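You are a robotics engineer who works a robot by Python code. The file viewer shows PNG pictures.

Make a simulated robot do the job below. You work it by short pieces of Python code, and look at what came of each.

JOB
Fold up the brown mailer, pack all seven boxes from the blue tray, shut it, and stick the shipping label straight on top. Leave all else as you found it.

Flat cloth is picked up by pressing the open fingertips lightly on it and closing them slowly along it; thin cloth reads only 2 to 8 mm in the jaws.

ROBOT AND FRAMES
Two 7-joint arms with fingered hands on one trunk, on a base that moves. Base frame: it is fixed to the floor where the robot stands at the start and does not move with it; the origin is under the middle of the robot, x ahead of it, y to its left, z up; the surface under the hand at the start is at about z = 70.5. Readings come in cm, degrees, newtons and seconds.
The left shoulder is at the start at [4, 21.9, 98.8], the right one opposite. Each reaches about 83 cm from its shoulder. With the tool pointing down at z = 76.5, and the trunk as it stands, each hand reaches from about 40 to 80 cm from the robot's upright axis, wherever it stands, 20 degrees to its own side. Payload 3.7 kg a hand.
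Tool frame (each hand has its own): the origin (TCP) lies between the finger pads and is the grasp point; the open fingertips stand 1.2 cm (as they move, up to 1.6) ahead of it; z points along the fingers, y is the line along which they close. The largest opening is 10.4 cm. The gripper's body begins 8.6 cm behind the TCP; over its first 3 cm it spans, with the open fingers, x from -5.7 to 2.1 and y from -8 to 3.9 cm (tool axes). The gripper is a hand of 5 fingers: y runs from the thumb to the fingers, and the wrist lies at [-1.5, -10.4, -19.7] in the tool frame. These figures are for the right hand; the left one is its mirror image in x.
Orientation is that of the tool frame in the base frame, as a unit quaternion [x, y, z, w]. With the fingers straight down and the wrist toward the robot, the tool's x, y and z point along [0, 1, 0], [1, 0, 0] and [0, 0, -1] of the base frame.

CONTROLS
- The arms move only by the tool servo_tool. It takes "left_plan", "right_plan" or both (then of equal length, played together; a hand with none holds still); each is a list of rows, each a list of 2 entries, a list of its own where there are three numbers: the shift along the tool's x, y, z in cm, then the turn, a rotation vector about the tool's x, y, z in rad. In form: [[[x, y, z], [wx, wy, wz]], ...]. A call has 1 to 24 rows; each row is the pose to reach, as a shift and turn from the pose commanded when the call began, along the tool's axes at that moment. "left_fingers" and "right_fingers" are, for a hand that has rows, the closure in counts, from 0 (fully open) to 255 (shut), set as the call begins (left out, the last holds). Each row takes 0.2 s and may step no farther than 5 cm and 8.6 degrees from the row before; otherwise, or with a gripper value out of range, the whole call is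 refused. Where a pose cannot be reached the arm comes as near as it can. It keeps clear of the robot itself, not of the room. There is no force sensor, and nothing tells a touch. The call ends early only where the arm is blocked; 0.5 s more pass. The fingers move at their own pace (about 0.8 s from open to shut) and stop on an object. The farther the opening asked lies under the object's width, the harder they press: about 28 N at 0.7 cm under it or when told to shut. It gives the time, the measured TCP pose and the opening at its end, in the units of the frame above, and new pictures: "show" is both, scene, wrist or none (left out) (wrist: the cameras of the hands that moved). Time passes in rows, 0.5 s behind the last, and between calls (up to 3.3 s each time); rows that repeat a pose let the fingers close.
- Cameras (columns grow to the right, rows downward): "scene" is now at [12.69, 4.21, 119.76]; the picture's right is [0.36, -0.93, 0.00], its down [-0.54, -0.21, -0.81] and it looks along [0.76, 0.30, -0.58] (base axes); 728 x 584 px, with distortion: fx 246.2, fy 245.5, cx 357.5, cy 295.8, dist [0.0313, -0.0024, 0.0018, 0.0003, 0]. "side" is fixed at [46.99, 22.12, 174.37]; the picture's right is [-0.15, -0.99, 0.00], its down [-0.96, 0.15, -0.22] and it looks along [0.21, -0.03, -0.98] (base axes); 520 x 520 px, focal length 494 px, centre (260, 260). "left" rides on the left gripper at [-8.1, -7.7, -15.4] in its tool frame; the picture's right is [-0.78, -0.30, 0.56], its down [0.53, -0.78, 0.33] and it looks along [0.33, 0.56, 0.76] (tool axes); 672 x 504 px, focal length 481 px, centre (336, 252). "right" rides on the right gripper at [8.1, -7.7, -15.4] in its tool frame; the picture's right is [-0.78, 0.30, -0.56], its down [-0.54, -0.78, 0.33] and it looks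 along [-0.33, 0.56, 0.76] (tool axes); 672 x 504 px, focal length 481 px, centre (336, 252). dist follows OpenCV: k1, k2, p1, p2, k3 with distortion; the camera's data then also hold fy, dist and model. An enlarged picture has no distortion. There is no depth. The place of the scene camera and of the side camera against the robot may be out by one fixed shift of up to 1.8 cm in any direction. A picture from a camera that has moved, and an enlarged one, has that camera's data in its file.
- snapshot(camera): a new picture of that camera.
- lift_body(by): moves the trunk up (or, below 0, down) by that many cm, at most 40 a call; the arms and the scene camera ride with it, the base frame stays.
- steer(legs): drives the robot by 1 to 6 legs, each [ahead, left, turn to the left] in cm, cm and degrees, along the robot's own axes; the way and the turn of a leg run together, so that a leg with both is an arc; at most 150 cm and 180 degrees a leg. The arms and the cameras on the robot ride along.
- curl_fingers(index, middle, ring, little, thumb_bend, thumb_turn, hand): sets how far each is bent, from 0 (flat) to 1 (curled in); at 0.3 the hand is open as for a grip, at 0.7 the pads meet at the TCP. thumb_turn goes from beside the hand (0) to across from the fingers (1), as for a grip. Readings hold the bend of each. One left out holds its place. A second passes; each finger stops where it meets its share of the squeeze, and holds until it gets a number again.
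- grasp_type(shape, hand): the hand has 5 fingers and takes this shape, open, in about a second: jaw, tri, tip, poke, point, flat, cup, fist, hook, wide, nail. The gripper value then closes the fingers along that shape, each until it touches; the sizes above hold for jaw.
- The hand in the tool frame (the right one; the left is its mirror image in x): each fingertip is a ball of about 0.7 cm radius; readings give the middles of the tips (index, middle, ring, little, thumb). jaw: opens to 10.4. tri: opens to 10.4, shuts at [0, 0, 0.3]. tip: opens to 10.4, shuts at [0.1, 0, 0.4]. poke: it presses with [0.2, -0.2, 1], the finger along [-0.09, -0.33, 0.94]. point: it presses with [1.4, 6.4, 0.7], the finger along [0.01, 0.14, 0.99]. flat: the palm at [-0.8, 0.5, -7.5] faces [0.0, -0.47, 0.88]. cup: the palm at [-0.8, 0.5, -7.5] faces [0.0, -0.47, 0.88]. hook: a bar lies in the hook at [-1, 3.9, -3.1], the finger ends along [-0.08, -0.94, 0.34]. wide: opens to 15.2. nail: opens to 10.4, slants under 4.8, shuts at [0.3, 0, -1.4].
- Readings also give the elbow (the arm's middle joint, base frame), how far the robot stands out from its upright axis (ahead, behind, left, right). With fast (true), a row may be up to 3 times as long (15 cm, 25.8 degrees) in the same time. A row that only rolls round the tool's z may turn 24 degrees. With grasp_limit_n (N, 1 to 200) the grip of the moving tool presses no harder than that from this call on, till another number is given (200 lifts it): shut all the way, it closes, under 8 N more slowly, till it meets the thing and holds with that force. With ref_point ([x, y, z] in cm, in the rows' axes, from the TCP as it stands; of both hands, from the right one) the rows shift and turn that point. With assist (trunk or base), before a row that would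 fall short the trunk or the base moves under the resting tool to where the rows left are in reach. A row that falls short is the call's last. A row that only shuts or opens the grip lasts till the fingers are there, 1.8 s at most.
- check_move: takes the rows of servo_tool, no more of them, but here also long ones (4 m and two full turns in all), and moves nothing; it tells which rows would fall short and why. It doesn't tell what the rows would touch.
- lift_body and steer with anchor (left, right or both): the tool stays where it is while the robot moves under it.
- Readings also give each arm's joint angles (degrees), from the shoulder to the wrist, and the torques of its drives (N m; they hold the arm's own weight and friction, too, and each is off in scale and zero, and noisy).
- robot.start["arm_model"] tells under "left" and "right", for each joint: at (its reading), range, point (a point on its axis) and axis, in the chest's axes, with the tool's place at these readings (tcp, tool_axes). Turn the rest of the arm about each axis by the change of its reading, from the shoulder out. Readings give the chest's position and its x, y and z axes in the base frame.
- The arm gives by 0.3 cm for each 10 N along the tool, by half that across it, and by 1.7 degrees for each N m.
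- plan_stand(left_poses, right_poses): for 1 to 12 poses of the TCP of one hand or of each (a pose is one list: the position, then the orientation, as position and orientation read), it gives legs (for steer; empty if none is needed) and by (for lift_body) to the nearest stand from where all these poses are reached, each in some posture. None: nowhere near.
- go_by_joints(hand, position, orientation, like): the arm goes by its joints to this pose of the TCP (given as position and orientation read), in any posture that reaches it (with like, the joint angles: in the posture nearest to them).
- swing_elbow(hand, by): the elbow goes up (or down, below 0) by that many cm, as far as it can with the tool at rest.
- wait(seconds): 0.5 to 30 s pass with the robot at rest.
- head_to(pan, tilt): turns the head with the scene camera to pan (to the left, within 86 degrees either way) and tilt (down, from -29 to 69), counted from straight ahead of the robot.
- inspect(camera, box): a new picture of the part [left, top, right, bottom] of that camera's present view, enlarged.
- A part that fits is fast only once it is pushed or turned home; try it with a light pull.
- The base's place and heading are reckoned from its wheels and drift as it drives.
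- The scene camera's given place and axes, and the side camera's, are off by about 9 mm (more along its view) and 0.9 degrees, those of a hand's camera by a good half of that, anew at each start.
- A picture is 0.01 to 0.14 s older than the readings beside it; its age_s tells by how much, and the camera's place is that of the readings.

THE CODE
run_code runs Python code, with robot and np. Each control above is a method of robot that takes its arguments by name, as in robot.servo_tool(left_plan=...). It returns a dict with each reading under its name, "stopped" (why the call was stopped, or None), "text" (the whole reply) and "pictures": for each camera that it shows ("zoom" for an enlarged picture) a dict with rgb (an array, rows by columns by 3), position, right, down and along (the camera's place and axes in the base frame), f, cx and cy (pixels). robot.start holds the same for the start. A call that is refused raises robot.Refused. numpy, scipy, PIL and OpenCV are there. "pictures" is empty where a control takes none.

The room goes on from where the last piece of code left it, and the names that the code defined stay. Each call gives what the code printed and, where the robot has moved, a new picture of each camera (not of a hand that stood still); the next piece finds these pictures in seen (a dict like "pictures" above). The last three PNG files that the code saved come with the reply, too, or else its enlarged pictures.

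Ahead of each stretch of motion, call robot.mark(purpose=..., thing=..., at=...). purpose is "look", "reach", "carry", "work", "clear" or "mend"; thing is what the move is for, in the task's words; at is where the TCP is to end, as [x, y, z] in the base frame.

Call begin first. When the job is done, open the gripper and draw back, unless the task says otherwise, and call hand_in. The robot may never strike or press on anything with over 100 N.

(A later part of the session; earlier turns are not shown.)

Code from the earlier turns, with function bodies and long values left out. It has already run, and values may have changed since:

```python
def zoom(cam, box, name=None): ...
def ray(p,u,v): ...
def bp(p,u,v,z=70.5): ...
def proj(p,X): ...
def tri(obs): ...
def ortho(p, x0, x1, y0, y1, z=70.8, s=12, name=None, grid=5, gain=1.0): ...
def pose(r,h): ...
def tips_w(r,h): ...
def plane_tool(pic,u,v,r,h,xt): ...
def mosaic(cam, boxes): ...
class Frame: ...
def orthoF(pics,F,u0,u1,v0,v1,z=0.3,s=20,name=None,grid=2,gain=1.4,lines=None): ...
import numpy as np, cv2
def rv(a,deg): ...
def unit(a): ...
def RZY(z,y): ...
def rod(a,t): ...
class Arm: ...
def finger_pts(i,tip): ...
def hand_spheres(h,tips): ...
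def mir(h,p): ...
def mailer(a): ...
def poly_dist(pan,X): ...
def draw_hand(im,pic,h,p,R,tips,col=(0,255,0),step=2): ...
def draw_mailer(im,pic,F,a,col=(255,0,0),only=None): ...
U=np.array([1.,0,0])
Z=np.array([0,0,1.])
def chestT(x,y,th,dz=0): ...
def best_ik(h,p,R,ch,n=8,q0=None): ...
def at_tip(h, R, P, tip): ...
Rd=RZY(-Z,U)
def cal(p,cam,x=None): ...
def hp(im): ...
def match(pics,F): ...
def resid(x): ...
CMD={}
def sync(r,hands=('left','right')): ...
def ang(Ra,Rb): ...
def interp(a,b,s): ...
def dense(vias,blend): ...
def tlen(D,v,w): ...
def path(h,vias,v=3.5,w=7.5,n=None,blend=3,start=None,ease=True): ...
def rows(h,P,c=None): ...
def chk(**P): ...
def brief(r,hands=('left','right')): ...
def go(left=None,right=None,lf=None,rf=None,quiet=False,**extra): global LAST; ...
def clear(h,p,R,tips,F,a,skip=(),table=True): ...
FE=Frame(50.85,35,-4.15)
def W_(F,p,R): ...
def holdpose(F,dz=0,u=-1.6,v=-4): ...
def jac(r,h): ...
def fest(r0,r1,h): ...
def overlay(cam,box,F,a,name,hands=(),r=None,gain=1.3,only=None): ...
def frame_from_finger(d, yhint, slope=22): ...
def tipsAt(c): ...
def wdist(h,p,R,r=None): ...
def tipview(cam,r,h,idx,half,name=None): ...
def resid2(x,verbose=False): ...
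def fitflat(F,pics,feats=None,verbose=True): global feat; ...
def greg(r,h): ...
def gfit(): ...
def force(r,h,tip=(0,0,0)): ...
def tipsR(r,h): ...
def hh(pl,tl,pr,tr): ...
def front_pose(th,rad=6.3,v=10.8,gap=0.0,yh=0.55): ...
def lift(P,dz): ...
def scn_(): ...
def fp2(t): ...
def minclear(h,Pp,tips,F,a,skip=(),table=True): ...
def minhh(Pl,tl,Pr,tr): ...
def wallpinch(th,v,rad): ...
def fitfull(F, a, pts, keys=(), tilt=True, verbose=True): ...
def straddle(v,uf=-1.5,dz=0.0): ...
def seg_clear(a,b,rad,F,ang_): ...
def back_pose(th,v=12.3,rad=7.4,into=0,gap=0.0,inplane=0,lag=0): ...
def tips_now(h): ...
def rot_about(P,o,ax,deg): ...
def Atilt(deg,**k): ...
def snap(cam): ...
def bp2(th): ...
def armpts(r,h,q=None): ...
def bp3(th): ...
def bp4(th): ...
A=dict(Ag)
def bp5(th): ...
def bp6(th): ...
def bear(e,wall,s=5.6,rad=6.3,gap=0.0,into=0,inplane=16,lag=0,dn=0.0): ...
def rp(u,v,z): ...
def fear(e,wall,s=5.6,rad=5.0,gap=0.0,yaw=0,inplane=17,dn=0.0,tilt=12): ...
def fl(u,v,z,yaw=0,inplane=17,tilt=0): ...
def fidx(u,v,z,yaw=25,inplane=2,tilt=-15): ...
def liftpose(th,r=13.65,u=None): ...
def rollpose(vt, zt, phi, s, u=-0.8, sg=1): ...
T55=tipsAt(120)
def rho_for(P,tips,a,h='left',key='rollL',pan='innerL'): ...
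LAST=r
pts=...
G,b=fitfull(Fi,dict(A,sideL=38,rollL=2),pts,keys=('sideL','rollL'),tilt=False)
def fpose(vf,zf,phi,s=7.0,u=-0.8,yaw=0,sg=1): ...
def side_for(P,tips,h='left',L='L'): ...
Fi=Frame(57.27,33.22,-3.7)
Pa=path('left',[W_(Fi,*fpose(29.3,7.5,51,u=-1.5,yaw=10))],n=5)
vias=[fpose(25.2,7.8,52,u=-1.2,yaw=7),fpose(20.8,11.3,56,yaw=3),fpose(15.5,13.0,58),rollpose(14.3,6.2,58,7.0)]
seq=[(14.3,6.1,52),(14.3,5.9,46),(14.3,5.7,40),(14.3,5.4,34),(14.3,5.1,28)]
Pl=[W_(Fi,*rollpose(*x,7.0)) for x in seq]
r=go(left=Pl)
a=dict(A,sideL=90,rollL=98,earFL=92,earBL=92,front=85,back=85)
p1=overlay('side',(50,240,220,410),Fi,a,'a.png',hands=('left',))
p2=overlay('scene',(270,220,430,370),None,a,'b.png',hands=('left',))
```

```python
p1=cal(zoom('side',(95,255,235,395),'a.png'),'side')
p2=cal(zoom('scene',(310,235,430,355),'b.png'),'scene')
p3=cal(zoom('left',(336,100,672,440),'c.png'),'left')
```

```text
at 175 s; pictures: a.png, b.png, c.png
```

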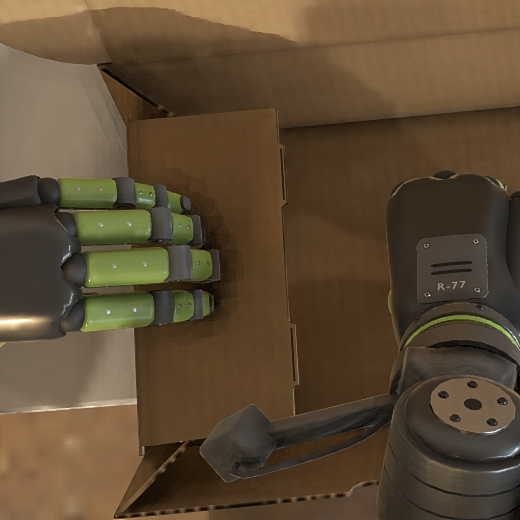

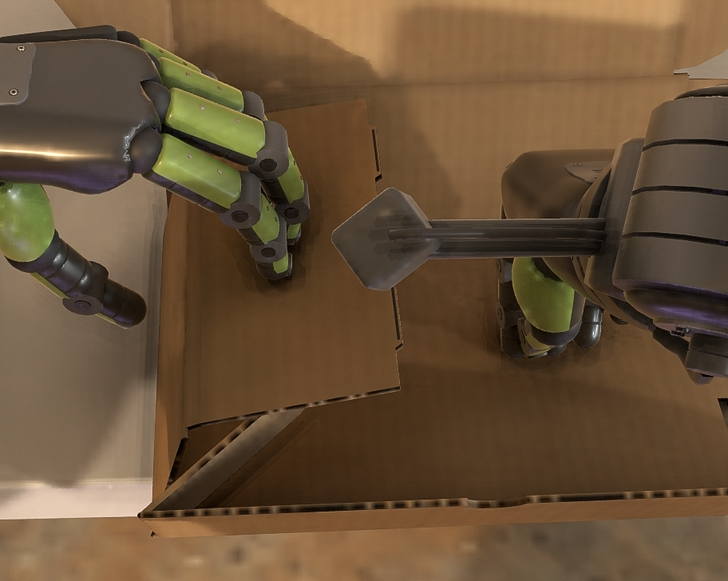

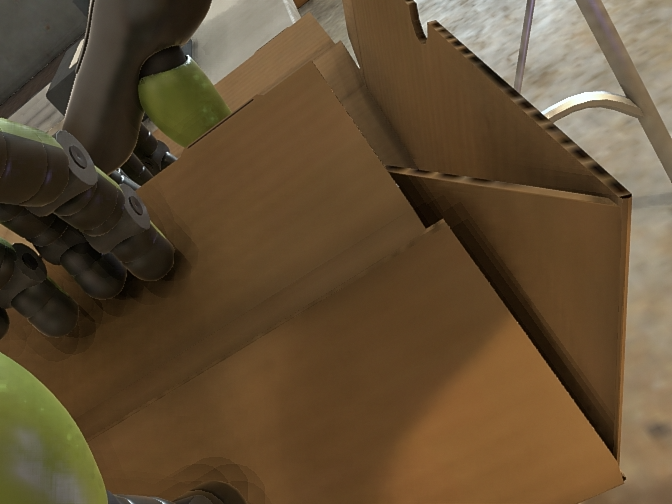

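```python
pts=[(p1,'innerL',(8.15,29.45),(275,108)),(p1,'sideL',(8.75,21.25),(128,116)),(p1,'sideL',(-8.75,21.25),(142,453)),(p1,'front',(-16.4,13.05),(114,518)),(p1,'back',(16.55,13.05),(98,64)),
(p2,'innerL',(8.15,29.45),(366,99)),(p2,'innerL',(-8.15,29.45),(400,388)),(p2,'sideL',(-8.75,21.25),(184,438)),(p2,'front',(-16.4,13.05),(140,515)),(p2,'base',(-8.65,13.35),(152,535)),
(p3,'innerL',(-8.15,29.45),(314,62)),(p3,'sideL',(-8.75,21.25),(443,220)),(p3,'front',(-16.4,13.05),(631,196)),(p3,'base',(-8.65,13.35),(624,480))]
a=dict(A,sideL=100,rollL=66,front=66,back=68,earFL=130,earBL=130)
G,b=fitfull(Fi,a,pts,keys=('sideL','rollL','front','back'),tilt=False)
G_,b_=fitfull(Fi,a,pts[:10],keys=('sideL','rollL','front','back'),tilt=False)
M=mailer(b_)
for n in ('sideL','stripL','innerL'): print(n,M[n]['P'].round(2).tolist())
print(G_.l(tips_w(LAST,'left')).round(2))
# ear angles from the line of their top edges
for ear,p,px in (('earFL',p1,(183,446)),('earBL',p1,(172,114)),('earFL',p2,(250,423)),('earFL',p3,(392,170))):
    best=[]
    for e in range(100,160):
        m=mailer(dict(b_,**{ear:e}))[ear]; s=np.linspace(0,1,30)[:,None]; L=m['P'][4]*(1-s)+m['P'][3]*s
        best.append((np.linalg.norm(proj(p,G_.w(L))-px,axis=1).min(),e))
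    print(ear,min(best))
```

```text
{'x': 57.34, 'y': 33.42, 'th': -3.72, 'sideL': 105.12, 'rollL': 67.03, 'front': 64.91, 'back': 66.56} res [0.04 0.05 0.13 0.08 0.12 0.15 0.14 0.42 0.18 0.38 0.42 0.54 0.49 0.63]
{'x': 57.16, 'y': 33.36, 'th': -3.71, 'sideL': 104.84, 'rollL': 65.62, 'front': 65.36, 'back': 65.08} res [0.12 0.13 0.06 0.09 0.03 0.08 0.11 0.27 0.08 0.22]
sideL [[-8.75, 13.35, 0.13], [8.75, 13.35, 0.13], [8.75, 11.33, 7.77], [-8.75, 11.33, 7.77]]
stripL [[-8.5, 11.33, 7.77], [8.5, 11.33, 7.77], [8.5, 10.88, 8.17], [-8.5, 10.88, 8.17]]
innerL [[-8.5, 10.88, 8.17], [8.5, 10.88, 8.17], [8.15, 3.39, 9.43], [-8.15, 3.39, 9.43]]
[[-1.27  7.88  9.46]
 [ 0.5   7.48  9.65]
 [ 2.22  8.09  9.76]
 [ 3.7   8.44 11.05]
 [-0.69 14.13  6.04]]
earFL (np.float64(1.60882150242838), 138)
earBL (np.float64(0.3881246197274305), 140)
earFL (np.float64(2.151565026515407), 142)
earFL (np.float64(2.1960390025582828), 119)
at 175 s; pictures: none, as the robot has not moved
```

```python
Fi=Frame(57.22,33.36,-3.7); A.update(front=65,back=65,sideL=105,rollL=66,earFL=139,earBL=139)
def Lgeo(side,roll,r=5.0,L='L'):
    m=mailer({'side'+L:side,'roll'+L:roll})['inner'+L]; sg=1 if L=='L' else -1
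    f=lambda rr,n: (m['R']@np.array([0,sg*(21.85+rr),0.13-n])+m['t'])
    return f(r,0.85),f(8.0,0)
SH=tipsR(LAST,'right'); Rh=Fi.R@Rd
Pl=[CMD['left']]*3; Pr_=[(Fi.w([0.4,-3.8,1.5]),Rh),(Fi.w([0.5,-1.8,1.8]),Rh),(Fi.w([0.5,0.4,1.8]),Rh)]
for sd,ro,r_,phi in [(101,66,3.6,32),(95,65,4.0,37),(89,64,4.4,42),(83,64,4.7,46),(78,64,4.8,50)]:
    F_,E_=Lgeo(sd,ro,r_); P=fpose(F_[1],F_[2]-0.15,phi); Pl.append(W_(Fi,*P)); Pr_.append((Fi.w([0.5,E_[1]-2.15,1.8]),Rh))
    a=dict(A,sideL=sd,rollL=ro,earFL=90,earBL=90)
    print(sd,F_.round(1),E_.round(1),clear('left',*Pl[-1],T55,Fi,a),clear('right',*Pr_[-1],SH,Fi,a),hh(Pl[-1],T55,Pr_[-1],SH))
_=chk(left=Pl); _=chk(right=Pr_)
```

```text
101 [ 0.   8.1 10. ] [ 0.   3.6 10.1] {'innerL': (-0.08, 'middle'), 'earFL': (0.97, 'thumb'), 'sideL': (0.99, 'thumb'), 'stripL': (1.85, 'thumb'), 'earBL': (2.29, 'thumb')} {'innerL': (0.12, 'palm'), 'base': (0.52, 'middle'), 'table': (0.78, 'middle')} (3.5, 'middleM', 'palm')
95 [ 0.   8.8 10.6] [ 0.   4.8 11.2] {'innerL': (-0.08, 'middle'), 'sideL': (0.76, 'thumb'), 'earFL': (1.26, 'thumb'), 'stripL': (1.47, 'thumb')} {'innerL': (0.24, 'palm'), 'base': (0.52, 'middle'), 'table': (0.78, 'middle')} (3.3, 'middle', 'palm')
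89 [ 0.   9.6 11.3] [ 0.   6.1 12.2] {'innerL': (-0.07, 'middle'), 'sideL': (0.54, 'thumb'), 'stripL': (1.08, 'thumb'), 'earFL': (1.63, 'thumb')} {'innerL': (0.4, 'palm'), 'base': (0.52, 'middle'), 'table': (0.78, 'middle')} (2.8, 'middle', 'palm')
83 [ 0.  10.6 11.8] [ 0.   7.3 12.9] {'innerL': (-0.07, 'middle'), 'sideL': (0.44, 'thumb'), 'stripL': (0.79, 'thumb'), 'earFL': (2.13, 'thumb')} {'innerL': (0.51, 'palm'), 'base': (0.52, 'middle'), 'table': (0.78, 'middle')} (2.5, 'middle', 'palm')
78 [ 0.  11.5 12. ] [ 0.   8.5 13.3] {'innerL': (-0.07, 'middle'), 'sideL': (0.44, 'thumb'), 'stripL': (0.71, 'thumb')} {'base': (0.52, 'middle'), 'innerL': (0.57, 'palm'), 'table': (0.78, 'middle')} (2.4, 'middle', 'palm')
every row is in reach
left fingertips at the last pose, as now bent (base frame): [[56.5, 44.8, 82.7], [58.1, 44.4, 83.0], [59.9, 44.9, 82.9], [61.4, 45.6, 83.8], [57.4, 49.4, 77.3]]
every row is in reach
right fingertips at the last pose, as now bent (base frame): [[58.1, 40.3, 71.9], [58.1, 38.6, 71.9], [58.2, 36.9, 72.2], [58.4, 35.3, 73.4], [58.1, 39.5, 72.2]]
at 175 s; pictures: scene, side
```

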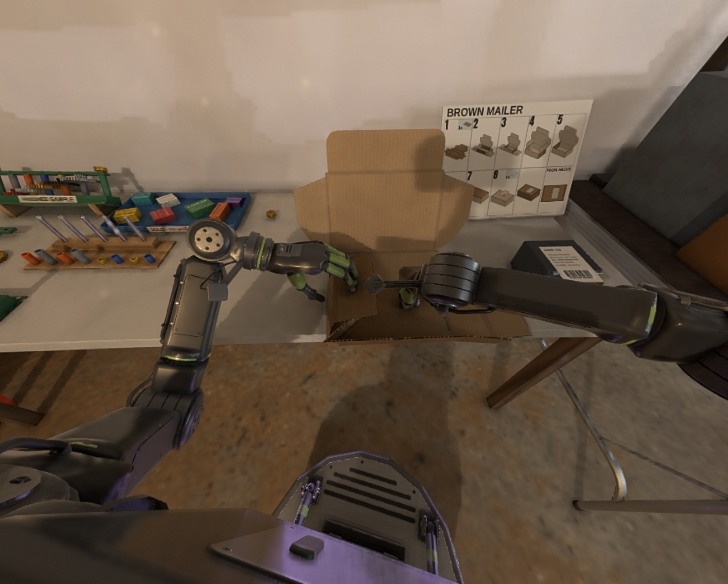

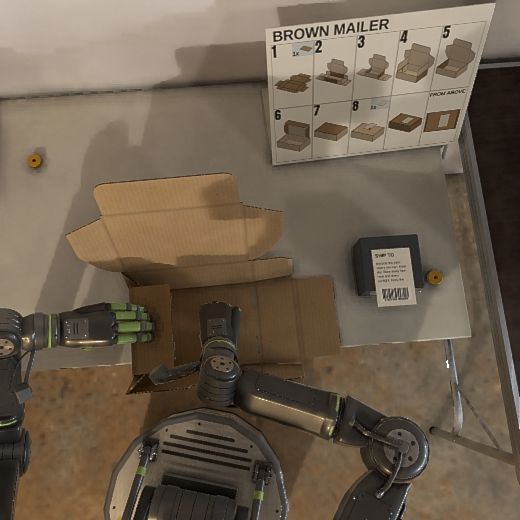

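```python
robot.mark(purpose="mend",thing="left side wall of the brown mailer, leaning in on its ears",at=[float(x) for x in Pl[-1][0].round(1)])
r=go(left=Pl,right=Pr_)
print(force(r,'right')[0],force(r,'left')[0]); print(Fi.l(tips_w(r,'left')).round(2))
a=dict(A,sideL=78,rollL=64,earFL=88,earBL=88)
p1=overlay('side',(60,240,230,410),Fi,a,'a.png',hands=('left',))
p2=overlay('scene',(270,220,430,370),Fi,a,'b.png',hands=('left',))
```

```text
TEXT: ["left joints allow a turn about the tool's z of: [140.0, -190.0]", "right joints allow a turn about the tool's z of: [60.0, -50.0]"]
left p [57.16 47.34 80.27] err [-0.16  0.    0.14] rot [ 0.2  0.2 -0.2] w 5.49 
   q [12.9, 20.1, 17.1, 107.3, 102.8, -88.0, -54.9] tau [12.05, 5.52, 2.17, 5.18, 0.73, 0.68, 0.05] 
   tips [[-0.61, 3.38, 0.38], [1.06, 3.55, 0.42], [2.86, 3.47, 0.02], [4.35, 3.8, -1.26], [-0.06, -3.61, 0.29]] [0.49, 0.48, 0.49, 0.49, 0.49, 1.0]
right p [58.07 39.77 72.19] err [-0.06  0.12 -0.11] rot [0.  0.  0.1] w 0.0 
   q [79.5, 5.9, -91.1, 99.3, -137.1, 82.0, -99.6] tau [13.06, -2.69, 7.18, -0.96, -0.76, -0.16, 0.06] 
   tips [[0.64, 0.22, 0.38], [-1.15, 0.18, 0.28], [-2.7, 0.34, 0.01], [-4.24, 0.64, -1.23], [-0.15, 0.14, 0.03]] [0.71, 0.71, 0.71, 0.71, 0.75, 1.0]
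t 177.9 stopped None chest [12.25, 44.97, 98.3]
[-4.27 -1.    7.13] [-0.73  0.83 -0.15]
[[-1.57 11.48 12.11]
 [ 0.1  11.33 12.21]
 [ 1.9  11.68 12.4 ]
 [ 3.4  12.45 13.47]
 [-1.03 16.05  6.82]]
at 178 s; pictures: scene, right, left, side, a.png, b.png
```

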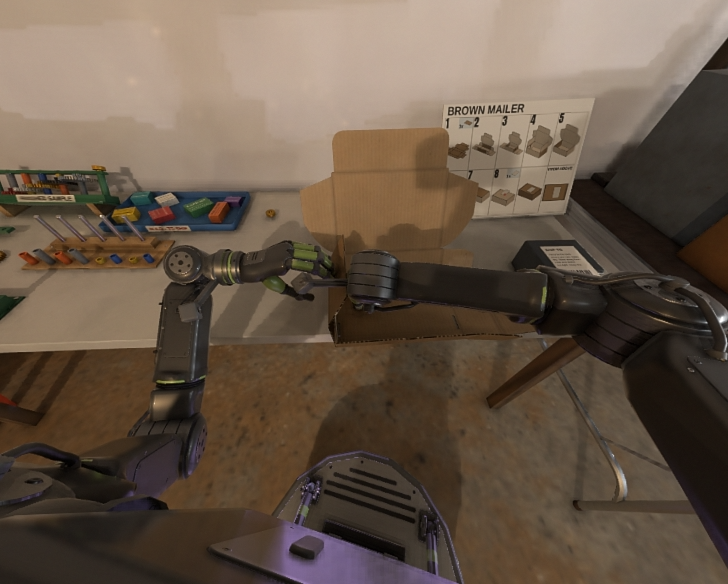

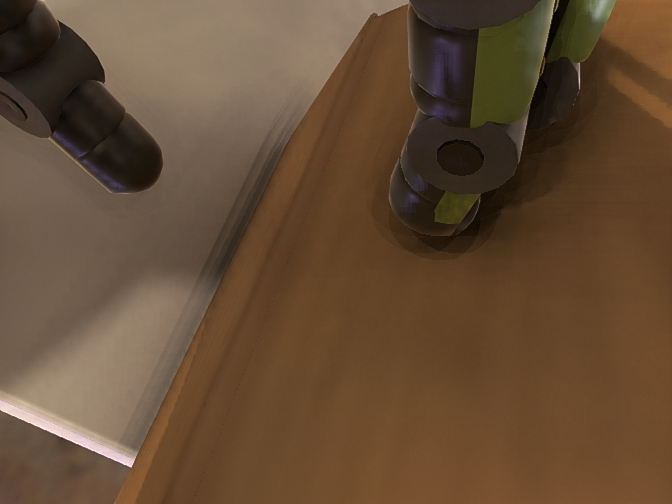

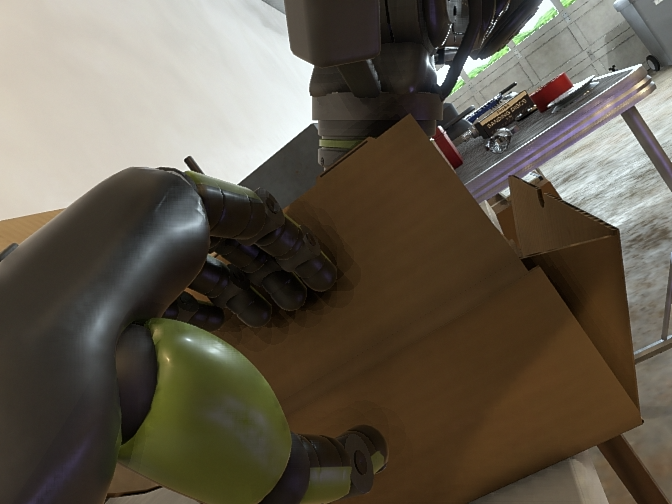

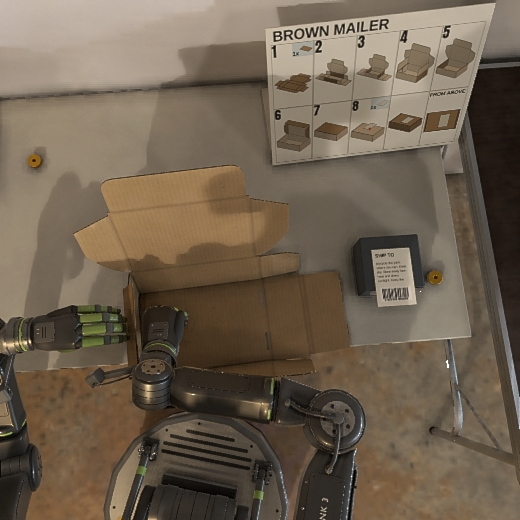

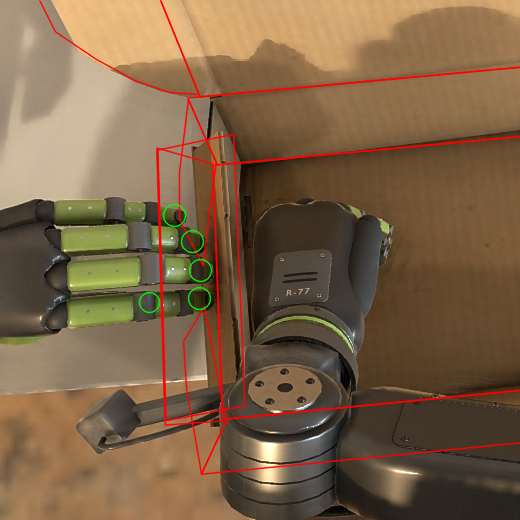

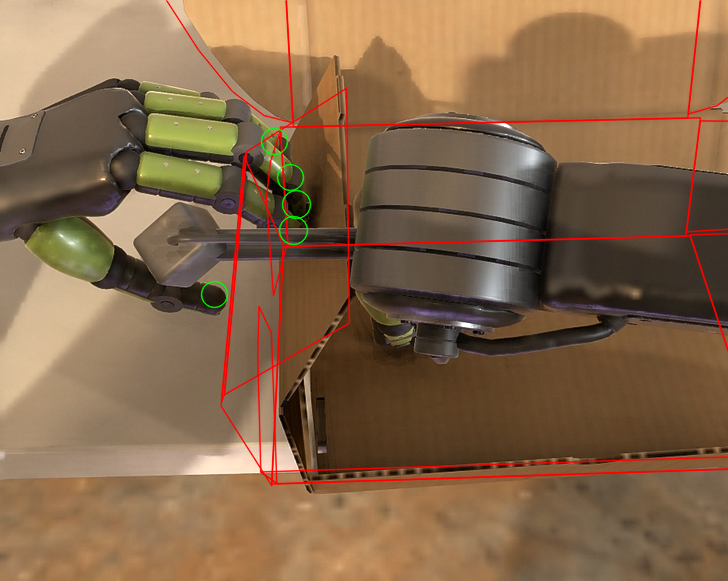

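```python
p1=cal(zoom('side',(95,245,235,385),'a.png'),'side')
p2=cal(zoom('scene',(305,225,435,355),'b.png'),'scene')
p3=cal(zoom('side',(230,240,370,380),'c.png'),'side')
```

```text
at 178 s; pictures: a.png, b.png, c.png
```

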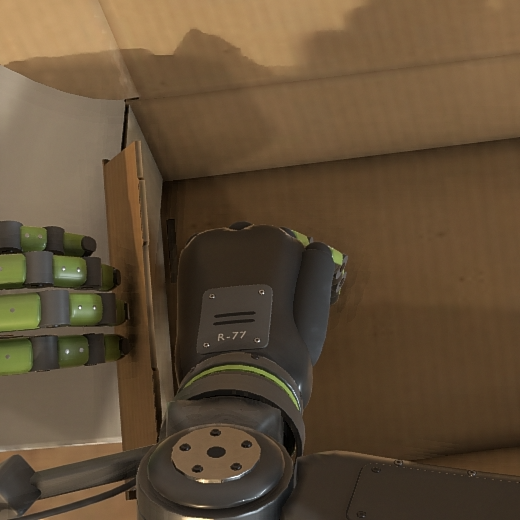

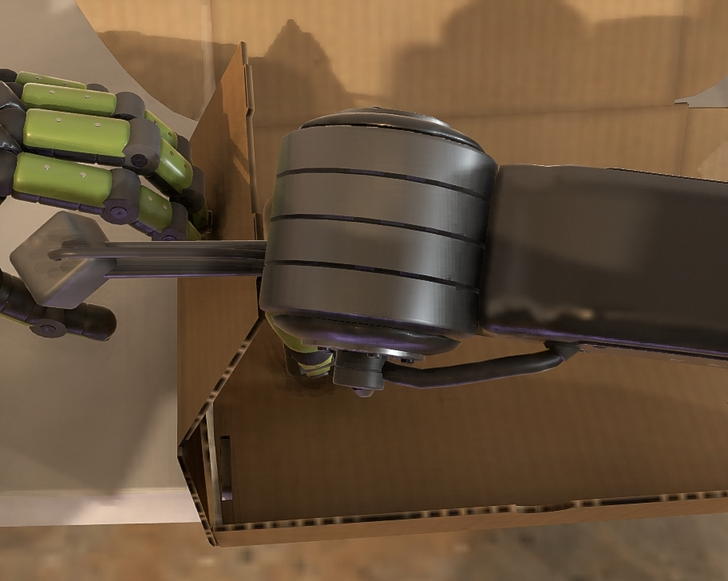

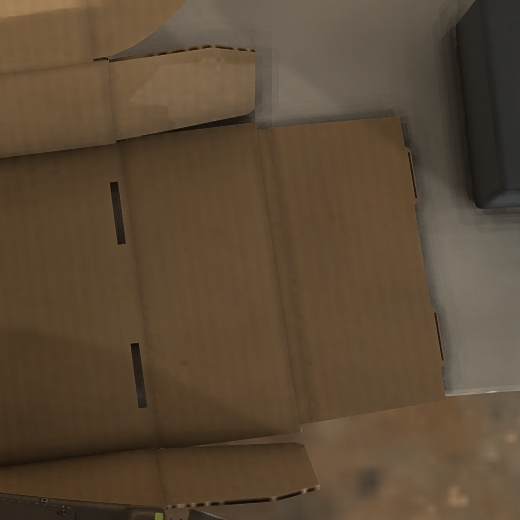

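```python
pts=[(p1,'innerL',(8.15,29.45),(136,140)),(p1,'sideL',(8.75,21.25),(105,160)),(p1,'back',(16.55,13.05),(125,99)),(p1,'base',(6.4,12.72),(171,219)),
(p2,'innerL',(8.15,29.45),(243,42)),(p2,'innerL',(-8.15,29.45),(261,319)),(p2,'sideL',(-8.75,21.25),(180,452)),(p2,'front',(-16.4,13.05),(214,527)),(p2,'base',(-6.4,12.72),(227,501)),(p2,'back',(16.55,-13.05),(676,102)),
(p3,'innerR',(8.15,-29.45),(401,117)),(p3,'innerR',(-8.15,-29.45),(446,399)),(p3,'base',(6.4,-12.72),(114,182)),(p3,'base',(-6.4,-12.72),(143,407)),(p3,'back',(16.55,-13.05),(108,59)),(p3,'earFR',(-14.8,-21.25),(319,488)),(p3,'front',(-16.4,-13.05),(166,506))]
G,b=fitfull(Fi,dict(A,sideL=82,rollL=40),pts,keys=('sideL','rollL','front','back','earFR'),tilt=False)
M=mailer(b)
for n in ('sideL','innerL'): print(n,M[n]['P'].round(2).tolist())
print(G.l(tips_w(LAST,'left')).round(2), G.l(pose(LAST,'right')[0]).round(2))
b.update(earFL=90,earBL=90)
print(clear('right',*pose(LAST,'right'),SH,G,b),clear('left',*pose(LAST,'left'),tipsR(LAST,'left'),G,b))
for uv in [(-8.15,29.45),(-8.65,0),(-8.15,-29.45)]: print(uv,FE.l(G.w([uv[0],uv[1],0])).round(2))
```

```text
{'x': 57.24, 'y': 31.34, 'th': -1.71, 'sideL': 82.31, 'rollL': 34.25, 'front': 65.26, 'back': 63.23, 'earFR': -5.64} res [0.06 0.14 0.15 0.14 0.09 0.13 0.13 0.13 0.23 0.62 0.34 0.19 0.07 0.03
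 0.15 0.05 0.09]
sideL [[-8.75, 13.35, 0.13], [8.75, 13.35, 0.13], [8.75, 14.41, 7.96], [-8.75, 14.41, 7.96]]
innerL [[-8.5, 14.31, 8.55], [8.5, 14.31, 8.55], [8.15, 10.91, 15.35], [-8.15, 10.91, 15.35]]
[[-1.25 13.55 12.11]
 [ 0.41 13.35 12.21]
 [ 2.22 13.63 12.4 ]
 [ 3.74 14.34 13.47]
 [-0.55 18.1   6.82]] [0.58 8.45 1.69]
{'innerL': (0.07, 'flange'), 'base': (0.41, 'middle'), 'table': (0.67, 'middle')} {'innerL': (-0.06, 'middle')}
(-8.15, 29.45) [-2.76 25.88  0.  ]
(-8.65, 0) [-2.   -3.56  0.  ]
(-8.15, -29.45) [ -0.25 -32.96   0.  ]
at 178 s; pictures: none, as the robot has not moved
```

```python
Fi=G; A.update({k:float(b[k]) for k in ('sideL','rollL','front','back')}); A.update(earFL=90,earBL=90)
Rh=Fi.R@rv(U,-8)@Rd
HS=(Fi.w([0.5,4.7,0.15]),Rh); HSa=lift(HS,1.2)
from scipy.optimize import brentq
def side_at_stop(rp):
    for sd in np.arange(60,100,1.):
        a=dict(A,sideL=sd,rollL=rp+90-sd)
        if clear('right',*HSa,SH,Fi,a).get('innerL',(9,))[0]<0.45: return sd
    return 99
Pl=[]
for rp,r_ in [(34,4.4),(43,4.6),(52,4.7),(61,4.7),(70,4.7),(79,4.7),(88,4.7)]:
    sd=min(side_at_stop(rp),88); ro=rp+90-sd; F_,E_=Lgeo(sd,ro,r_); a=dict(A,sideL=sd,rollL=ro)
    for phi in np.arange(52,10,-1.):
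        P=W_(Fi,*fpose(F_[1],F_[2]-0.1-0.25*(rp>75),phi)); c=clear('left',*P,T55,Fi,a)
        if min(c.get('sideL',(9,))[0],c.get('stripL',(9,))[0])>0.35: break
    Pl.append(P); print(rp,sd,ro,phi,F_.round(1),E_.round(1),Fi.l(P[0]+P[1]@mir('left',T55[4])).round(1),c,hh(P,T55,HSa,SH))
print(clear('right',*HSa,SH,Fi,A))
```

```text
34 88.0 36.0 52.0 [ 0.  11.7 12.7] [ 0.   9.  15.2] [-0.8 16.   7.3] {'innerL': (-0.05, 'middle'), 'sideL': (1.61, 'thumb'), 'stripL': (1.69, 'thumb')} (3.0, 'index', 'palm')
43 83.0 50.0 52.0 [ 0.  11.6 12.5] [ 0.   8.7 14.4] [-0.8 16.   7.1] {'innerL': (-0.03, 'middle'), 'sideL': (0.91, 'thumb'), 'stripL': (1.04, 'thumb')} (2.9, 'index', 'palm')
52 80.0 62.0 51.0 [ 0.  11.3 12. ] [ 0.   8.2 13.4] [-0.8 15.8  6.7] {'innerL': (-0.02, 'middle'), 'sideL': (0.4, 'thumb'), 'stripL': (0.76, 'thumb'), 'earFL': (2.36, 'thumb')} (2.6, 'index', 'palm')
61 75.0 76.0 47.0 [ 0.  11.5 11.3] [ 0.   8.2 12.2] [-0.8 16.2  6.3] {'innerL': (-0.02, 'middle'), 'sideL': (0.36, 'thumb'), 'stripL': (0.84, 'thumb')} (2.6, 'middle', 'palm')
70 70.0 90.0 45.0 [ 0.  11.7 10.5] [ 0.   8.3 10.8] [-0.8 16.6  5.7] {'innerL': (-0.01, 'middle'), 'sideL': (0.36, 'thumb'), 'stripL': (1.08, 'thumb'), 'earBL': (1.87, 'little'), 'earFL': (2.29, 'index')} (2.8, 'middle', 'palm')
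79 67.0 102.0 47.0 [ 0.  11.7  9.7] [0.  8.3 9.5] [-0.8 16.5  4.4] {'innerL': (-0.23, 'middle'), 'sideL': (0.39, 'thumb'), 'earBL': (0.79, 'little'), 'stripL': (1.8, 'thumb'), 'earFL': (1.86, 'index')} (2.9, 'middle', 'palm')
88 69.0 109.0 46.0 [ 0.  11.2  9. ] [0.  7.9 8.3] [-0.8 16.1  3.8] {'innerL': (-0.22, 'middle'), 'sideL': (0.36, 'thumb'), 'earBL': (0.39, 'little'), 'earFL': (1.96, 'index'), 'stripL': (2.15, 'thumbP')} (2.5, 'ring', 'palm')
{'base': (0.01, 'index'), 'table': (0.27, 'index'), 'innerL': (1.23, 'bracket')}
at 178 s; pictures: none, as the robot has not moved
```

```python
Pr_=[interp(CMD['right'],lift(HS,1.6),0.5),lift(HS,1.55),lift(HS,0.9),lift(HS,0.3),HS]
Proll=Pl
Pl=[CMD['left']]*4+Proll[:5]
robot.mark(purpose="work",thing="left inner wall of the brown mailer",at=[float(x) for x in Pl[-1][0].round(1)])
r=go(left=Pl,right=Pr_)
print(force(r,'right')[0],force(r,'left')[0]); print(Fi.l(tips_w(r,'left')).round(2))
a=dict(A,sideL=70,rollL=90,earFL=90,earBL=90,front=75,back=75)
p1=overlay('side',(80,240,240,400),Fi,a,'a.png',hands=('left',))
p2=overlay('scene',(285,225,435,365),None,a,'b.png',hands=('left',))
```

```text
TEXT: ["left joints allow a turn about the tool's z of: [150.0, -120.0]", "right joints allow a turn about the tool's z of: [50.0, -50.0]"]
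left p [56.65 45.93 79.41] err [-0.22  0.29  0.56] rot [-0.7 -0.3  0.2] w 5.66 
   q [12.0, 20.1, 14.3, 111.3, 97.1, -85.1, -52.3] tau [7.51, 4.19, -1.0, 2.92, -0.66, -0.41, -0.05] 
   tips [[-0.61, 3.39, 0.32], [1.0, 3.67, 0.42], [2.86, 3.47, 0.02], [4.35, 3.8, -1.26], [-0.06, -3.61, 0.29]] [0.49, 0.47, 0.49, 0.49, 0.49, 1.0]
right p [58.13 36.26 71.92] err [0.25 0.24 1.27] rot [ 1.7 -1.1  0.2] w 0.0 
   q [81.6, 8.6, -94.0, 100.8, -137.7, 82.5, -103.6] tau [2.18, -1.7, -1.07, -1.03, 1.79, 0.83, -0.31] 
   tips [[0.62, -0.01, 0.23], [-1.15, 0.18, 0.28], [-2.7, 0.34, 0.01], [-4.24, 0.64, -1.23], [-0.37, 0.06, 0.0]] [0.72, 0.71, 0.71, 0.71, 0.75, 1.0]
t 180.3 stopped None chest [11.9, 45.0, 98.53]
[-1.13  1.72 28.28] [ 0.14  7.16 10.31]
[[-1.64 11.97 11.11]
 [-0.03 11.71 11.25]
 [ 1.83 12.14 11.4 ]
 [ 3.31 12.83 12.54]
 [-1.08 16.89  6.13]]
at 180 s; pictures: scene, right, left, side, a.png, b.png
```

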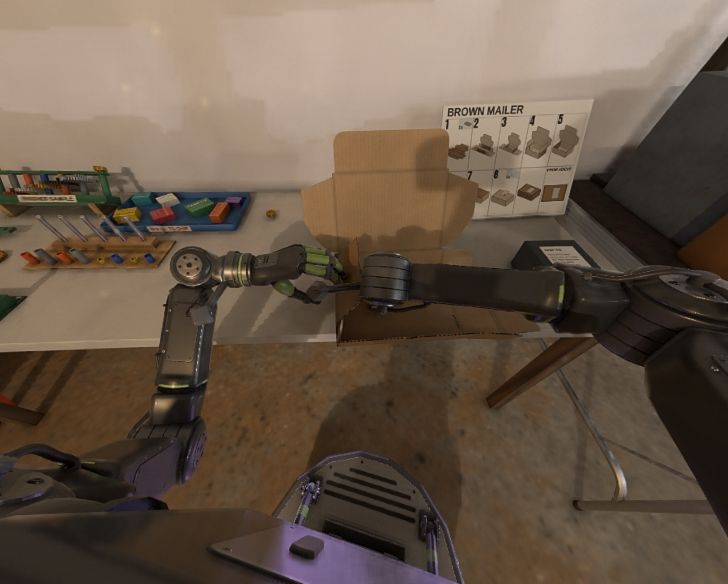

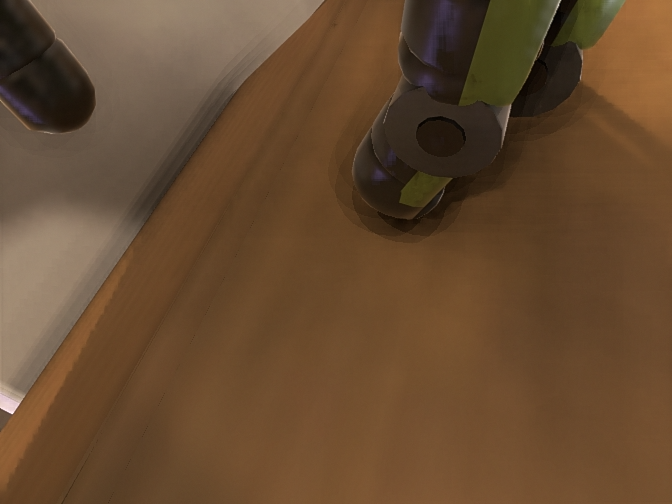

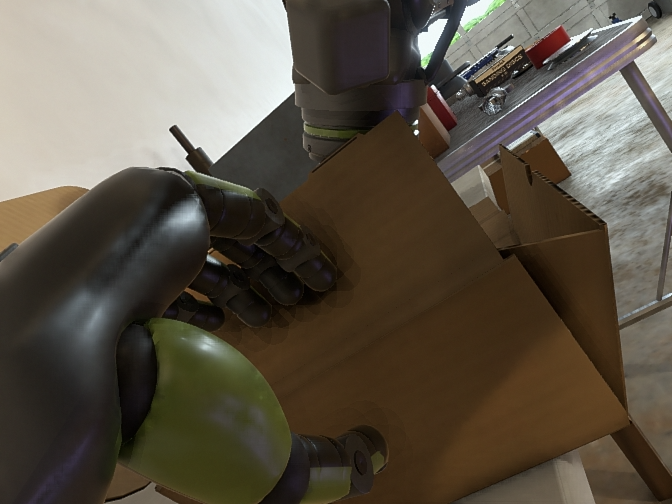

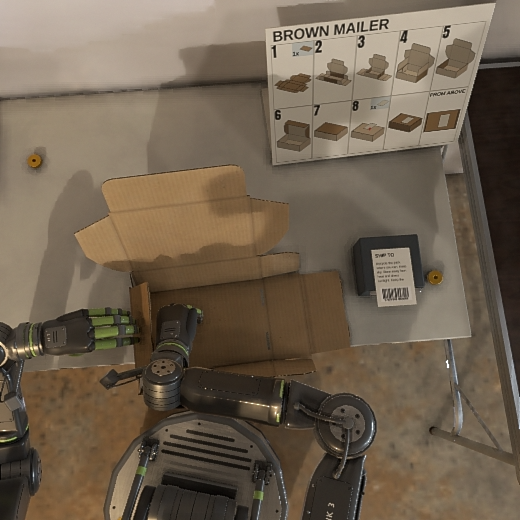

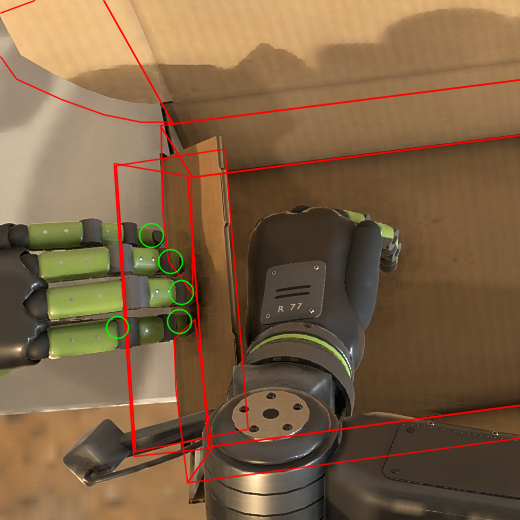

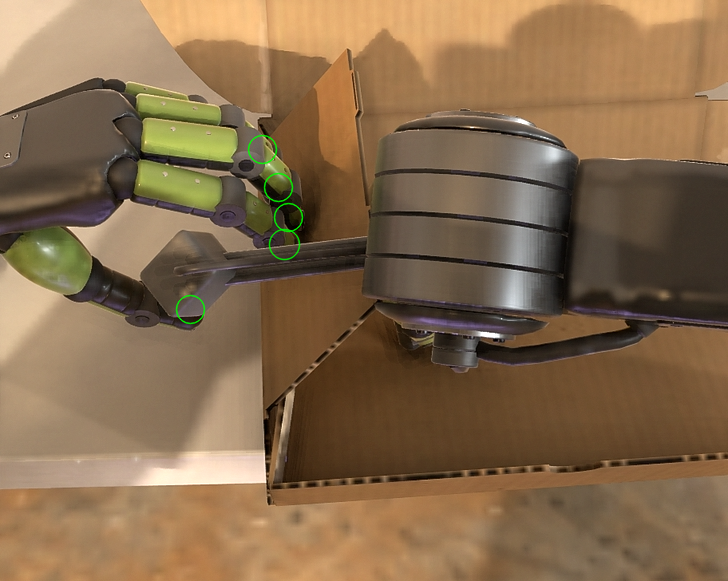

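```python
pts=[(p1,'innerL',(8.15,29.45),(218,137)),(p1,'sideL',(8.75,21.25),(161,156)),(p1,'back',(16.55,13.05),(164,102)),
(p2,'innerL',(8.15,29.45),(349,48)),(p2,'sideL',(-8.75,21.25),(267,413)),(p2,'front',(-16.4,13.05),(270,485)),(p2,'back',(16.55,-13.05),(696,95)),(p2,'base',(-8.65,13.35),(269,503))]
G,b=fitfull(Fi,dict(A,sideL=90,rollL=45),pts,keys=('sideL','rollL','front','back'),tilt=False)
M=mailer(b)
for n in ('sideL','innerL'): print(n,M[n]['P'].round(2).tolist())
print(G.l(tips_w(LAST,'left')).round(2), G.l(pose(LAST,'right')[0]).round(2))
print(clear('right',*pose(LAST,'right'),SH,G,b),clear('left',*pose(LAST,'left'),tipsR(LAST,'left'),G,b))
p3=zoom('side',(130,310,200,380),'c.png')
```

```text
{'x': 57.23, 'y': 31.45, 'th': -1.4, 'sideL': 93.02, 'rollL': 34.4, 'front': 65.69, 'back': 60.67} res [0.08 0.07 0.37 0.1  0.09 0.03 0.2  0.13]
sideL [[-8.75, 13.35, 0.13], [8.75, 13.35, 0.13], [8.75, 12.93, 8.02], [-8.75, 12.93, 8.02]]
innerL [[-8.5, 12.73, 8.58], [8.5, 12.73, 8.58], [8.15, 8.11, 14.62], [-8.15, 8.11, 14.62]]
[[-1.56 11.86 11.11]
 [ 0.05 11.59 11.25]
 [ 1.91 12.02 11.4 ]
 [ 3.39 12.7  12.54]
 [-0.97 16.78  6.13]] [0.79 4.83 1.42]
{'innerL': (-0.39, 'flange'), 'base': (0.1, 'index'), 'table': (0.36, 'index')} {'innerL': (-0.11, 'middle'), 'stripL': (1.84, 'index'), 'earFL': (2.34, 'index'), 'earBL': (2.42, 'little'), 'sideL': (2.44, 'index')}
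at 180 s; pictures: c.png
```

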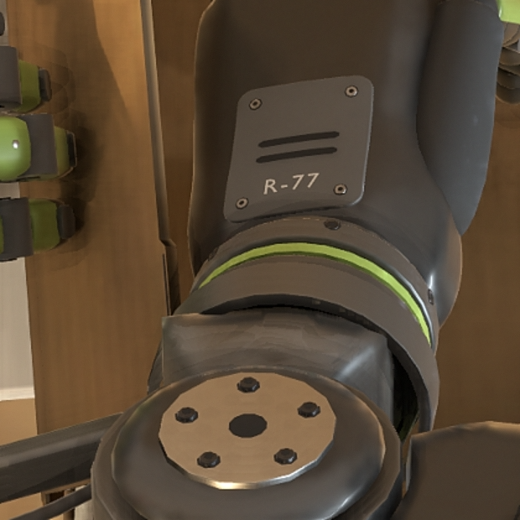

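```python
Fi=Frame(57.23,31.42,-1.5); A.update(sideL=93,rollL=34,back=61,front=65.5)
T70=tipsAt(70); s70=T70[1,1]-T70[4,1]; print(s70)
RP=pose(LAST,'right')
def plan_f(sd,ro,r_,dz=0.0,tips=T70,s=s70,gap=0.35,phimax=46,u=-0.3):
    F_,E_=Lgeo(sd,ro,r_); a=dict(A,sideL=sd,rollL=ro)
    for phi in np.arange(phimax,-10,-1.):
        P=W_(Fi,*fpose(F_[1],F_[2]+dz,phi,s=s,u=u)); c=clear('left',*P,tips,Fi,a)
        if min(c.get('sideL',(9,))[0],c.get('stripL',(9,))[0])>gap: break
    print(sd,ro,phi,F_.round(1),E_.round(1),Fi.l(P[0]+P[1]@mir('left',tips[4])).round(1),c,hh(P,tips,RP,SH))
    return P
Pl=[plan_f(92,34,3.6,0.1),plan_f(92,34,5.0,0.15),plan_f(92,34,6.1,0.1),plan_f(88,45,6.2,-0.1,phimax=42),plan_f(83,59,6.2,-0.1,phimax=40),plan_f(78,74,6.2,-0.1,phimax=38),plan_f(74,88,6.2,-0.2,phimax=36),plan_f(72,100,6.1,-0.3,phimax=34)]
_=chk(left=Pl)
```

```text
9.045098039215686
92 34 46.0 [ 0.  11.5 12. ] [ 0.   8.2 15.1] [-0.3 17.8  5.8] {'innerL': (0.06, 'middle')} (2.8, 'index', 'palm')
92 34 46.0 [ 0.  10.6 13.1] [ 0.   8.2 15.1] [-0.3 16.9  7. ] {'innerL': (0.09, 'middle')} (2.3, 'index', 'palm')
92 34 46.0 [ 0. 10. 14.] [ 0.   8.2 15.1] [-0.3 16.3  7.8] {'innerL': (0.06, 'middle'), 'sideL': (2.37, 'thumb'), 'stripL': (2.38, 'thumb')} (2.1, 'index', 'palm')
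88 45 42.0 [ 0.   9.8 13.7] [ 0.   8.  14.4] [-0.3 16.5  7.8] {'innerL': (-0.06, 'middle'), 'sideL': (2.09, 'thumb'), 'stripL': (2.09, 'thumb')} (1.7, 'index', 'palm')
83 59 40.0 [ 0.   9.7 13. ] [ 0.   7.8 13.5] [-0.3 16.6  7.3] {'innerL': (-0.05, 'middle'), 'sideL': (1.56, 'thumb'), 'stripL': (1.59, 'thumb')} (1.3, 'index', 'palm')
78 74 38.0 [ 0.   9.7 12.1] [ 0.   7.7 12.2] [-0.3 16.8  6.6] {'innerL': (-0.04, 'middle'), 'sideL': (1.17, 'thumb'), 'stripL': (1.34, 'thumb')} (1.0, 'index', 'palm')
74 88 36.0 [ 0.   9.6 11. ] [ 0.   7.6 10.7] [-0.3 16.9  5.7] {'innerL': (-0.12, 'middle'), 'sideL': (1.06, 'thumb'), 'stripL': (1.55, 'thumb')} (0.8, 'middle', 'palm')
72 100 34.0 [0.  9.6 9.8] [0.  7.6 9.3] [-0.3 17.   4.7] {'innerL': (-0.21, 'middle'), 'sideL': (1.25, 'thumb'), 'stripL': (1.96, 'thumb'), 'earBL': (2.24, 'little')} (0.8, 'middle', 'palm')
every row is in reach
left fingertips at the last pose, as now bent (base frame): [[56.5, 41.8, 79.7], [58.2, 41.5, 79.8], [59.9, 41.8, 80.0], [61.4, 42.3, 81.1], [57.3, 47.6, 75.8]]
at 180 s; pictures: scene, side
```

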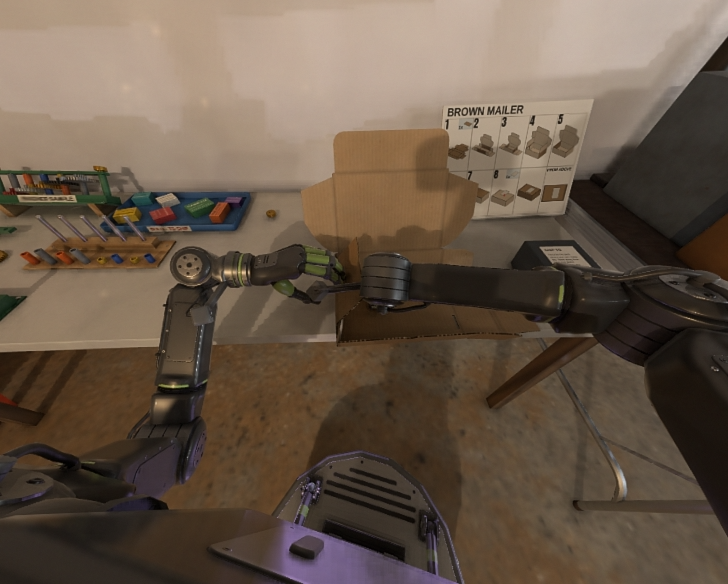

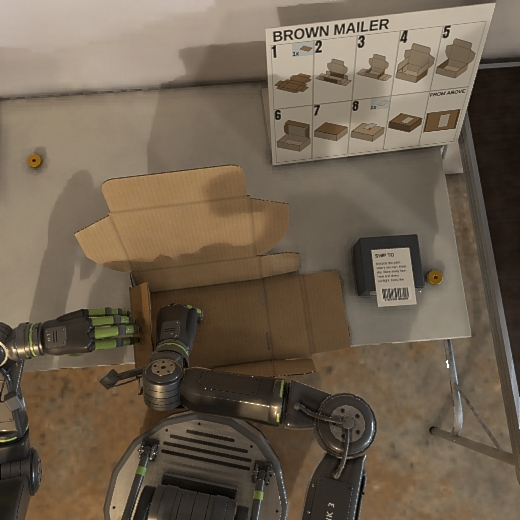

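```python
Proll=Pl
robot.mark(purpose="work",thing="left inner wall of the brown mailer",at=[float(x) for x in Proll[5][0].round(1)])
r=go(left=Proll[:6],lf=70)
print(force(r,'right')[0],force(r,'left')[0]); print(Fi.l(tips_w(r,'left')).round(2))
a=dict(A,sideL=78,rollL=74,earFL=90,earBL=90,front=70,back=66)
p1=overlay('side',(80,240,240,400),Fi,a,'a.png',hands=('left',))
p2=overlay('scene',(285,225,435,365),None,a,'b.png',hands=('left',))
```

```text
TEXT: ["left joints allow a turn about the tool's z of: [160.0, -110.0]"]
left p [57.1  44.91 80.67] err [-0.18  0.17  0.55] rot [-0.4 -0.   0.1] w 7.73 
   q [17.2, 22.7, 9.7, 113.1, 91.5, -86.3, -44.7] tau [11.41, 5.54, 1.17, 3.83, -0.05, 0.05, 0.01] 
   tips [[-0.61, 4.49, 0.38], [1.06, 4.86, 0.41], [2.76, 4.51, 0.03], [4.25, 4.28, -1.35], [-0.01, -4.59, 0.25]] [0.41, 0.38, 0.41, 0.43, 0.41, 0.99]
t 182.0 stopped None chest [11.97, 45.05, 98.4]
[-1.02  1.12 28.47] [-0.31  1.12  4.81]
[[-1.09  9.73 12.66]
 [ 0.58  9.42 12.87]
 [ 2.28  9.93 12.95]
 [ 3.77 10.97 13.89]
 [-0.5  16.92  7.12]]
at 182 s; pictures: scene, left, side, a.png, b.png
```

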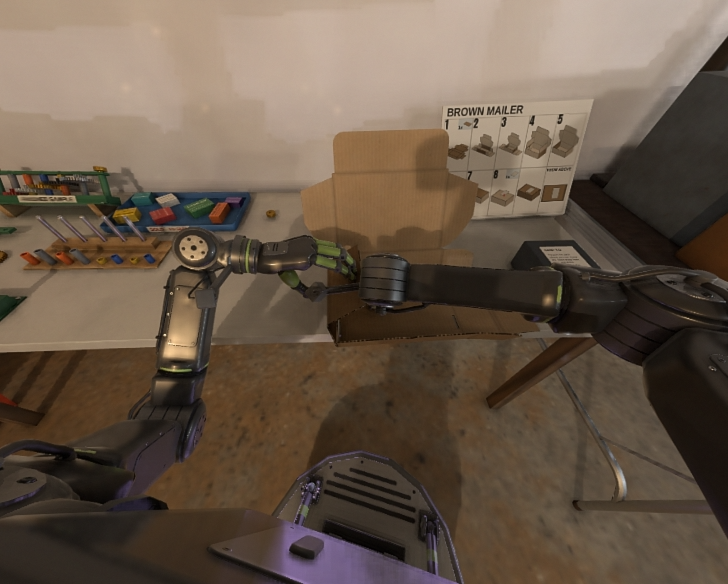

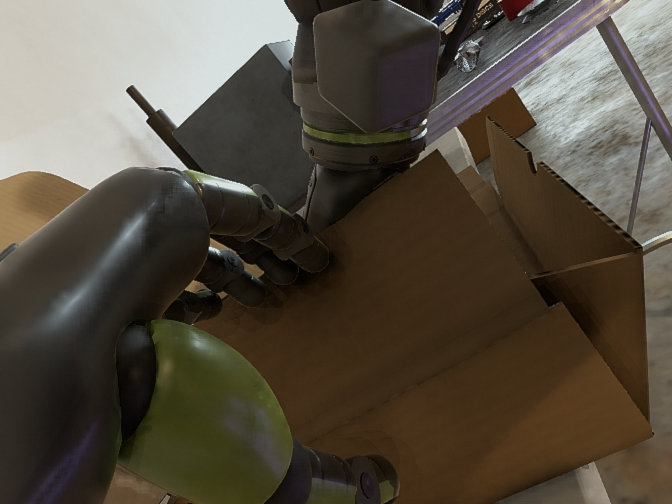

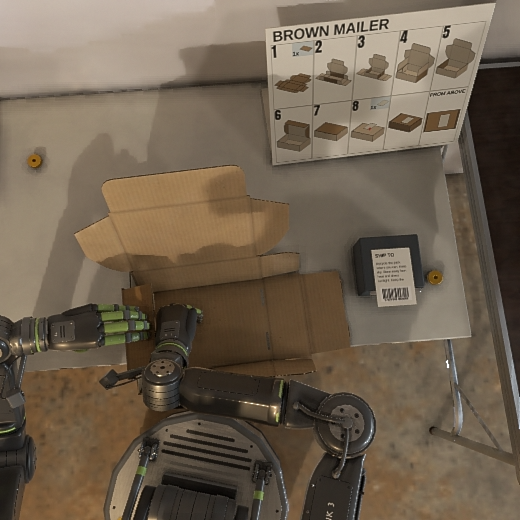

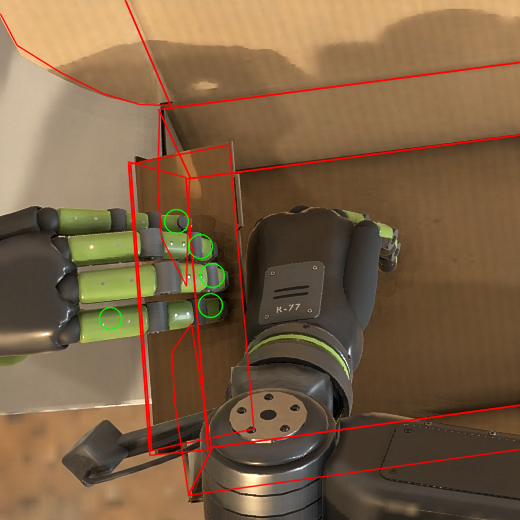

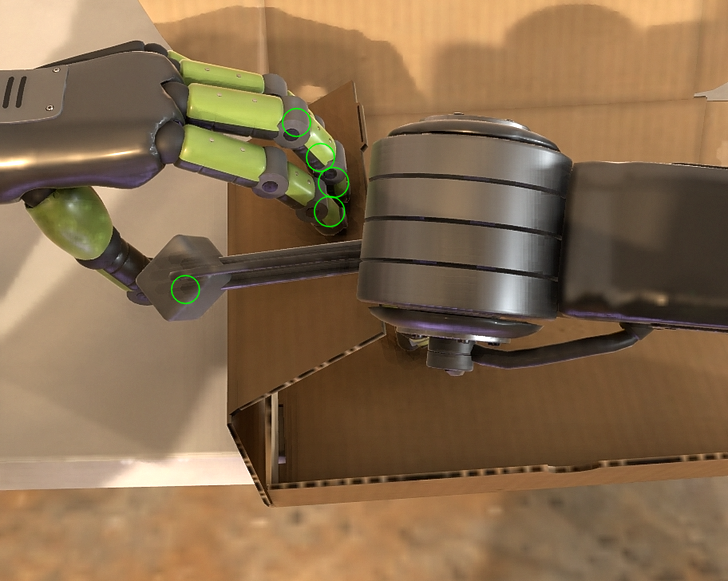

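```python
Pl=[Proll[6],Proll[7],plan_f(72,107,6.0,-0.45,phimax=32)]
robot.mark(purpose="work",thing="left inner wall of the brown mailer",at=[float(x) for x in Pl[-1][0].round(1)])
r=go(left=Pl)
print(force(r,'right')[0],force(r,'left')[0]); print(Fi.l(tips_w(r,'left')).round(2))
a=dict(A,sideL=72,rollL=104,earFL=90,earBL=90,front=85,back=85)
p1=overlay('side',(80,240,240,400),Fi,a,'a.png',hands=('left',))
p2=overlay('scene',(285,225,435,365),None,a,'b.png',hands=('left',))
```

```text
72 107 32.0 [0.  9.5 9.1] [0.  7.4 8.3] [-0.3 17.1  4.1] {'innerL': (-0.35, 'middle'), 'sideL': (1.51, 'thumb'), 'earBL': (1.93, 'little'), 'stripL': (2.22, 'thumbP')} (0.7, 'middle', 'palm')
TEXT: ["left joints allow a turn about the tool's z of: [160.0, -100.0]"]
left p [57.06 45.11 78.93] err [-0.22  0.35  1.74] rot [-3.3 -0.8  0.2] w 7.74 
   q [16.6, 23.8, 7.9, 112.9, 89.2, -86.1, -45.7] tau [-1.22, 6.0, -4.82, -1.33, -2.76, -3.45, -0.2] 
   tips [[-0.61, 4.71, 0.36], [1.13, 5.18, 0.32], [2.76, 4.51, 0.03], [4.25, 4.28, -1.35], [-0.01, -4.59, 0.25]] [0.39, 0.36, 0.41, 0.43, 0.41, 0.99]
t 183.1 stopped None chest [11.83, 45.05, 98.48]
[ 0.4   0.71 26.6 ] [ 3.07  6.49 30.78]
[[-1.16  9.62 10.85]
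 [ 0.58  9.27 11.18]
 [ 2.21  9.99 11.05]
 [ 3.68 10.98 12.07]
 [-0.51 17.28  5.58]]
at 183 s; pictures: scene, left, side, a.png, b.png
```

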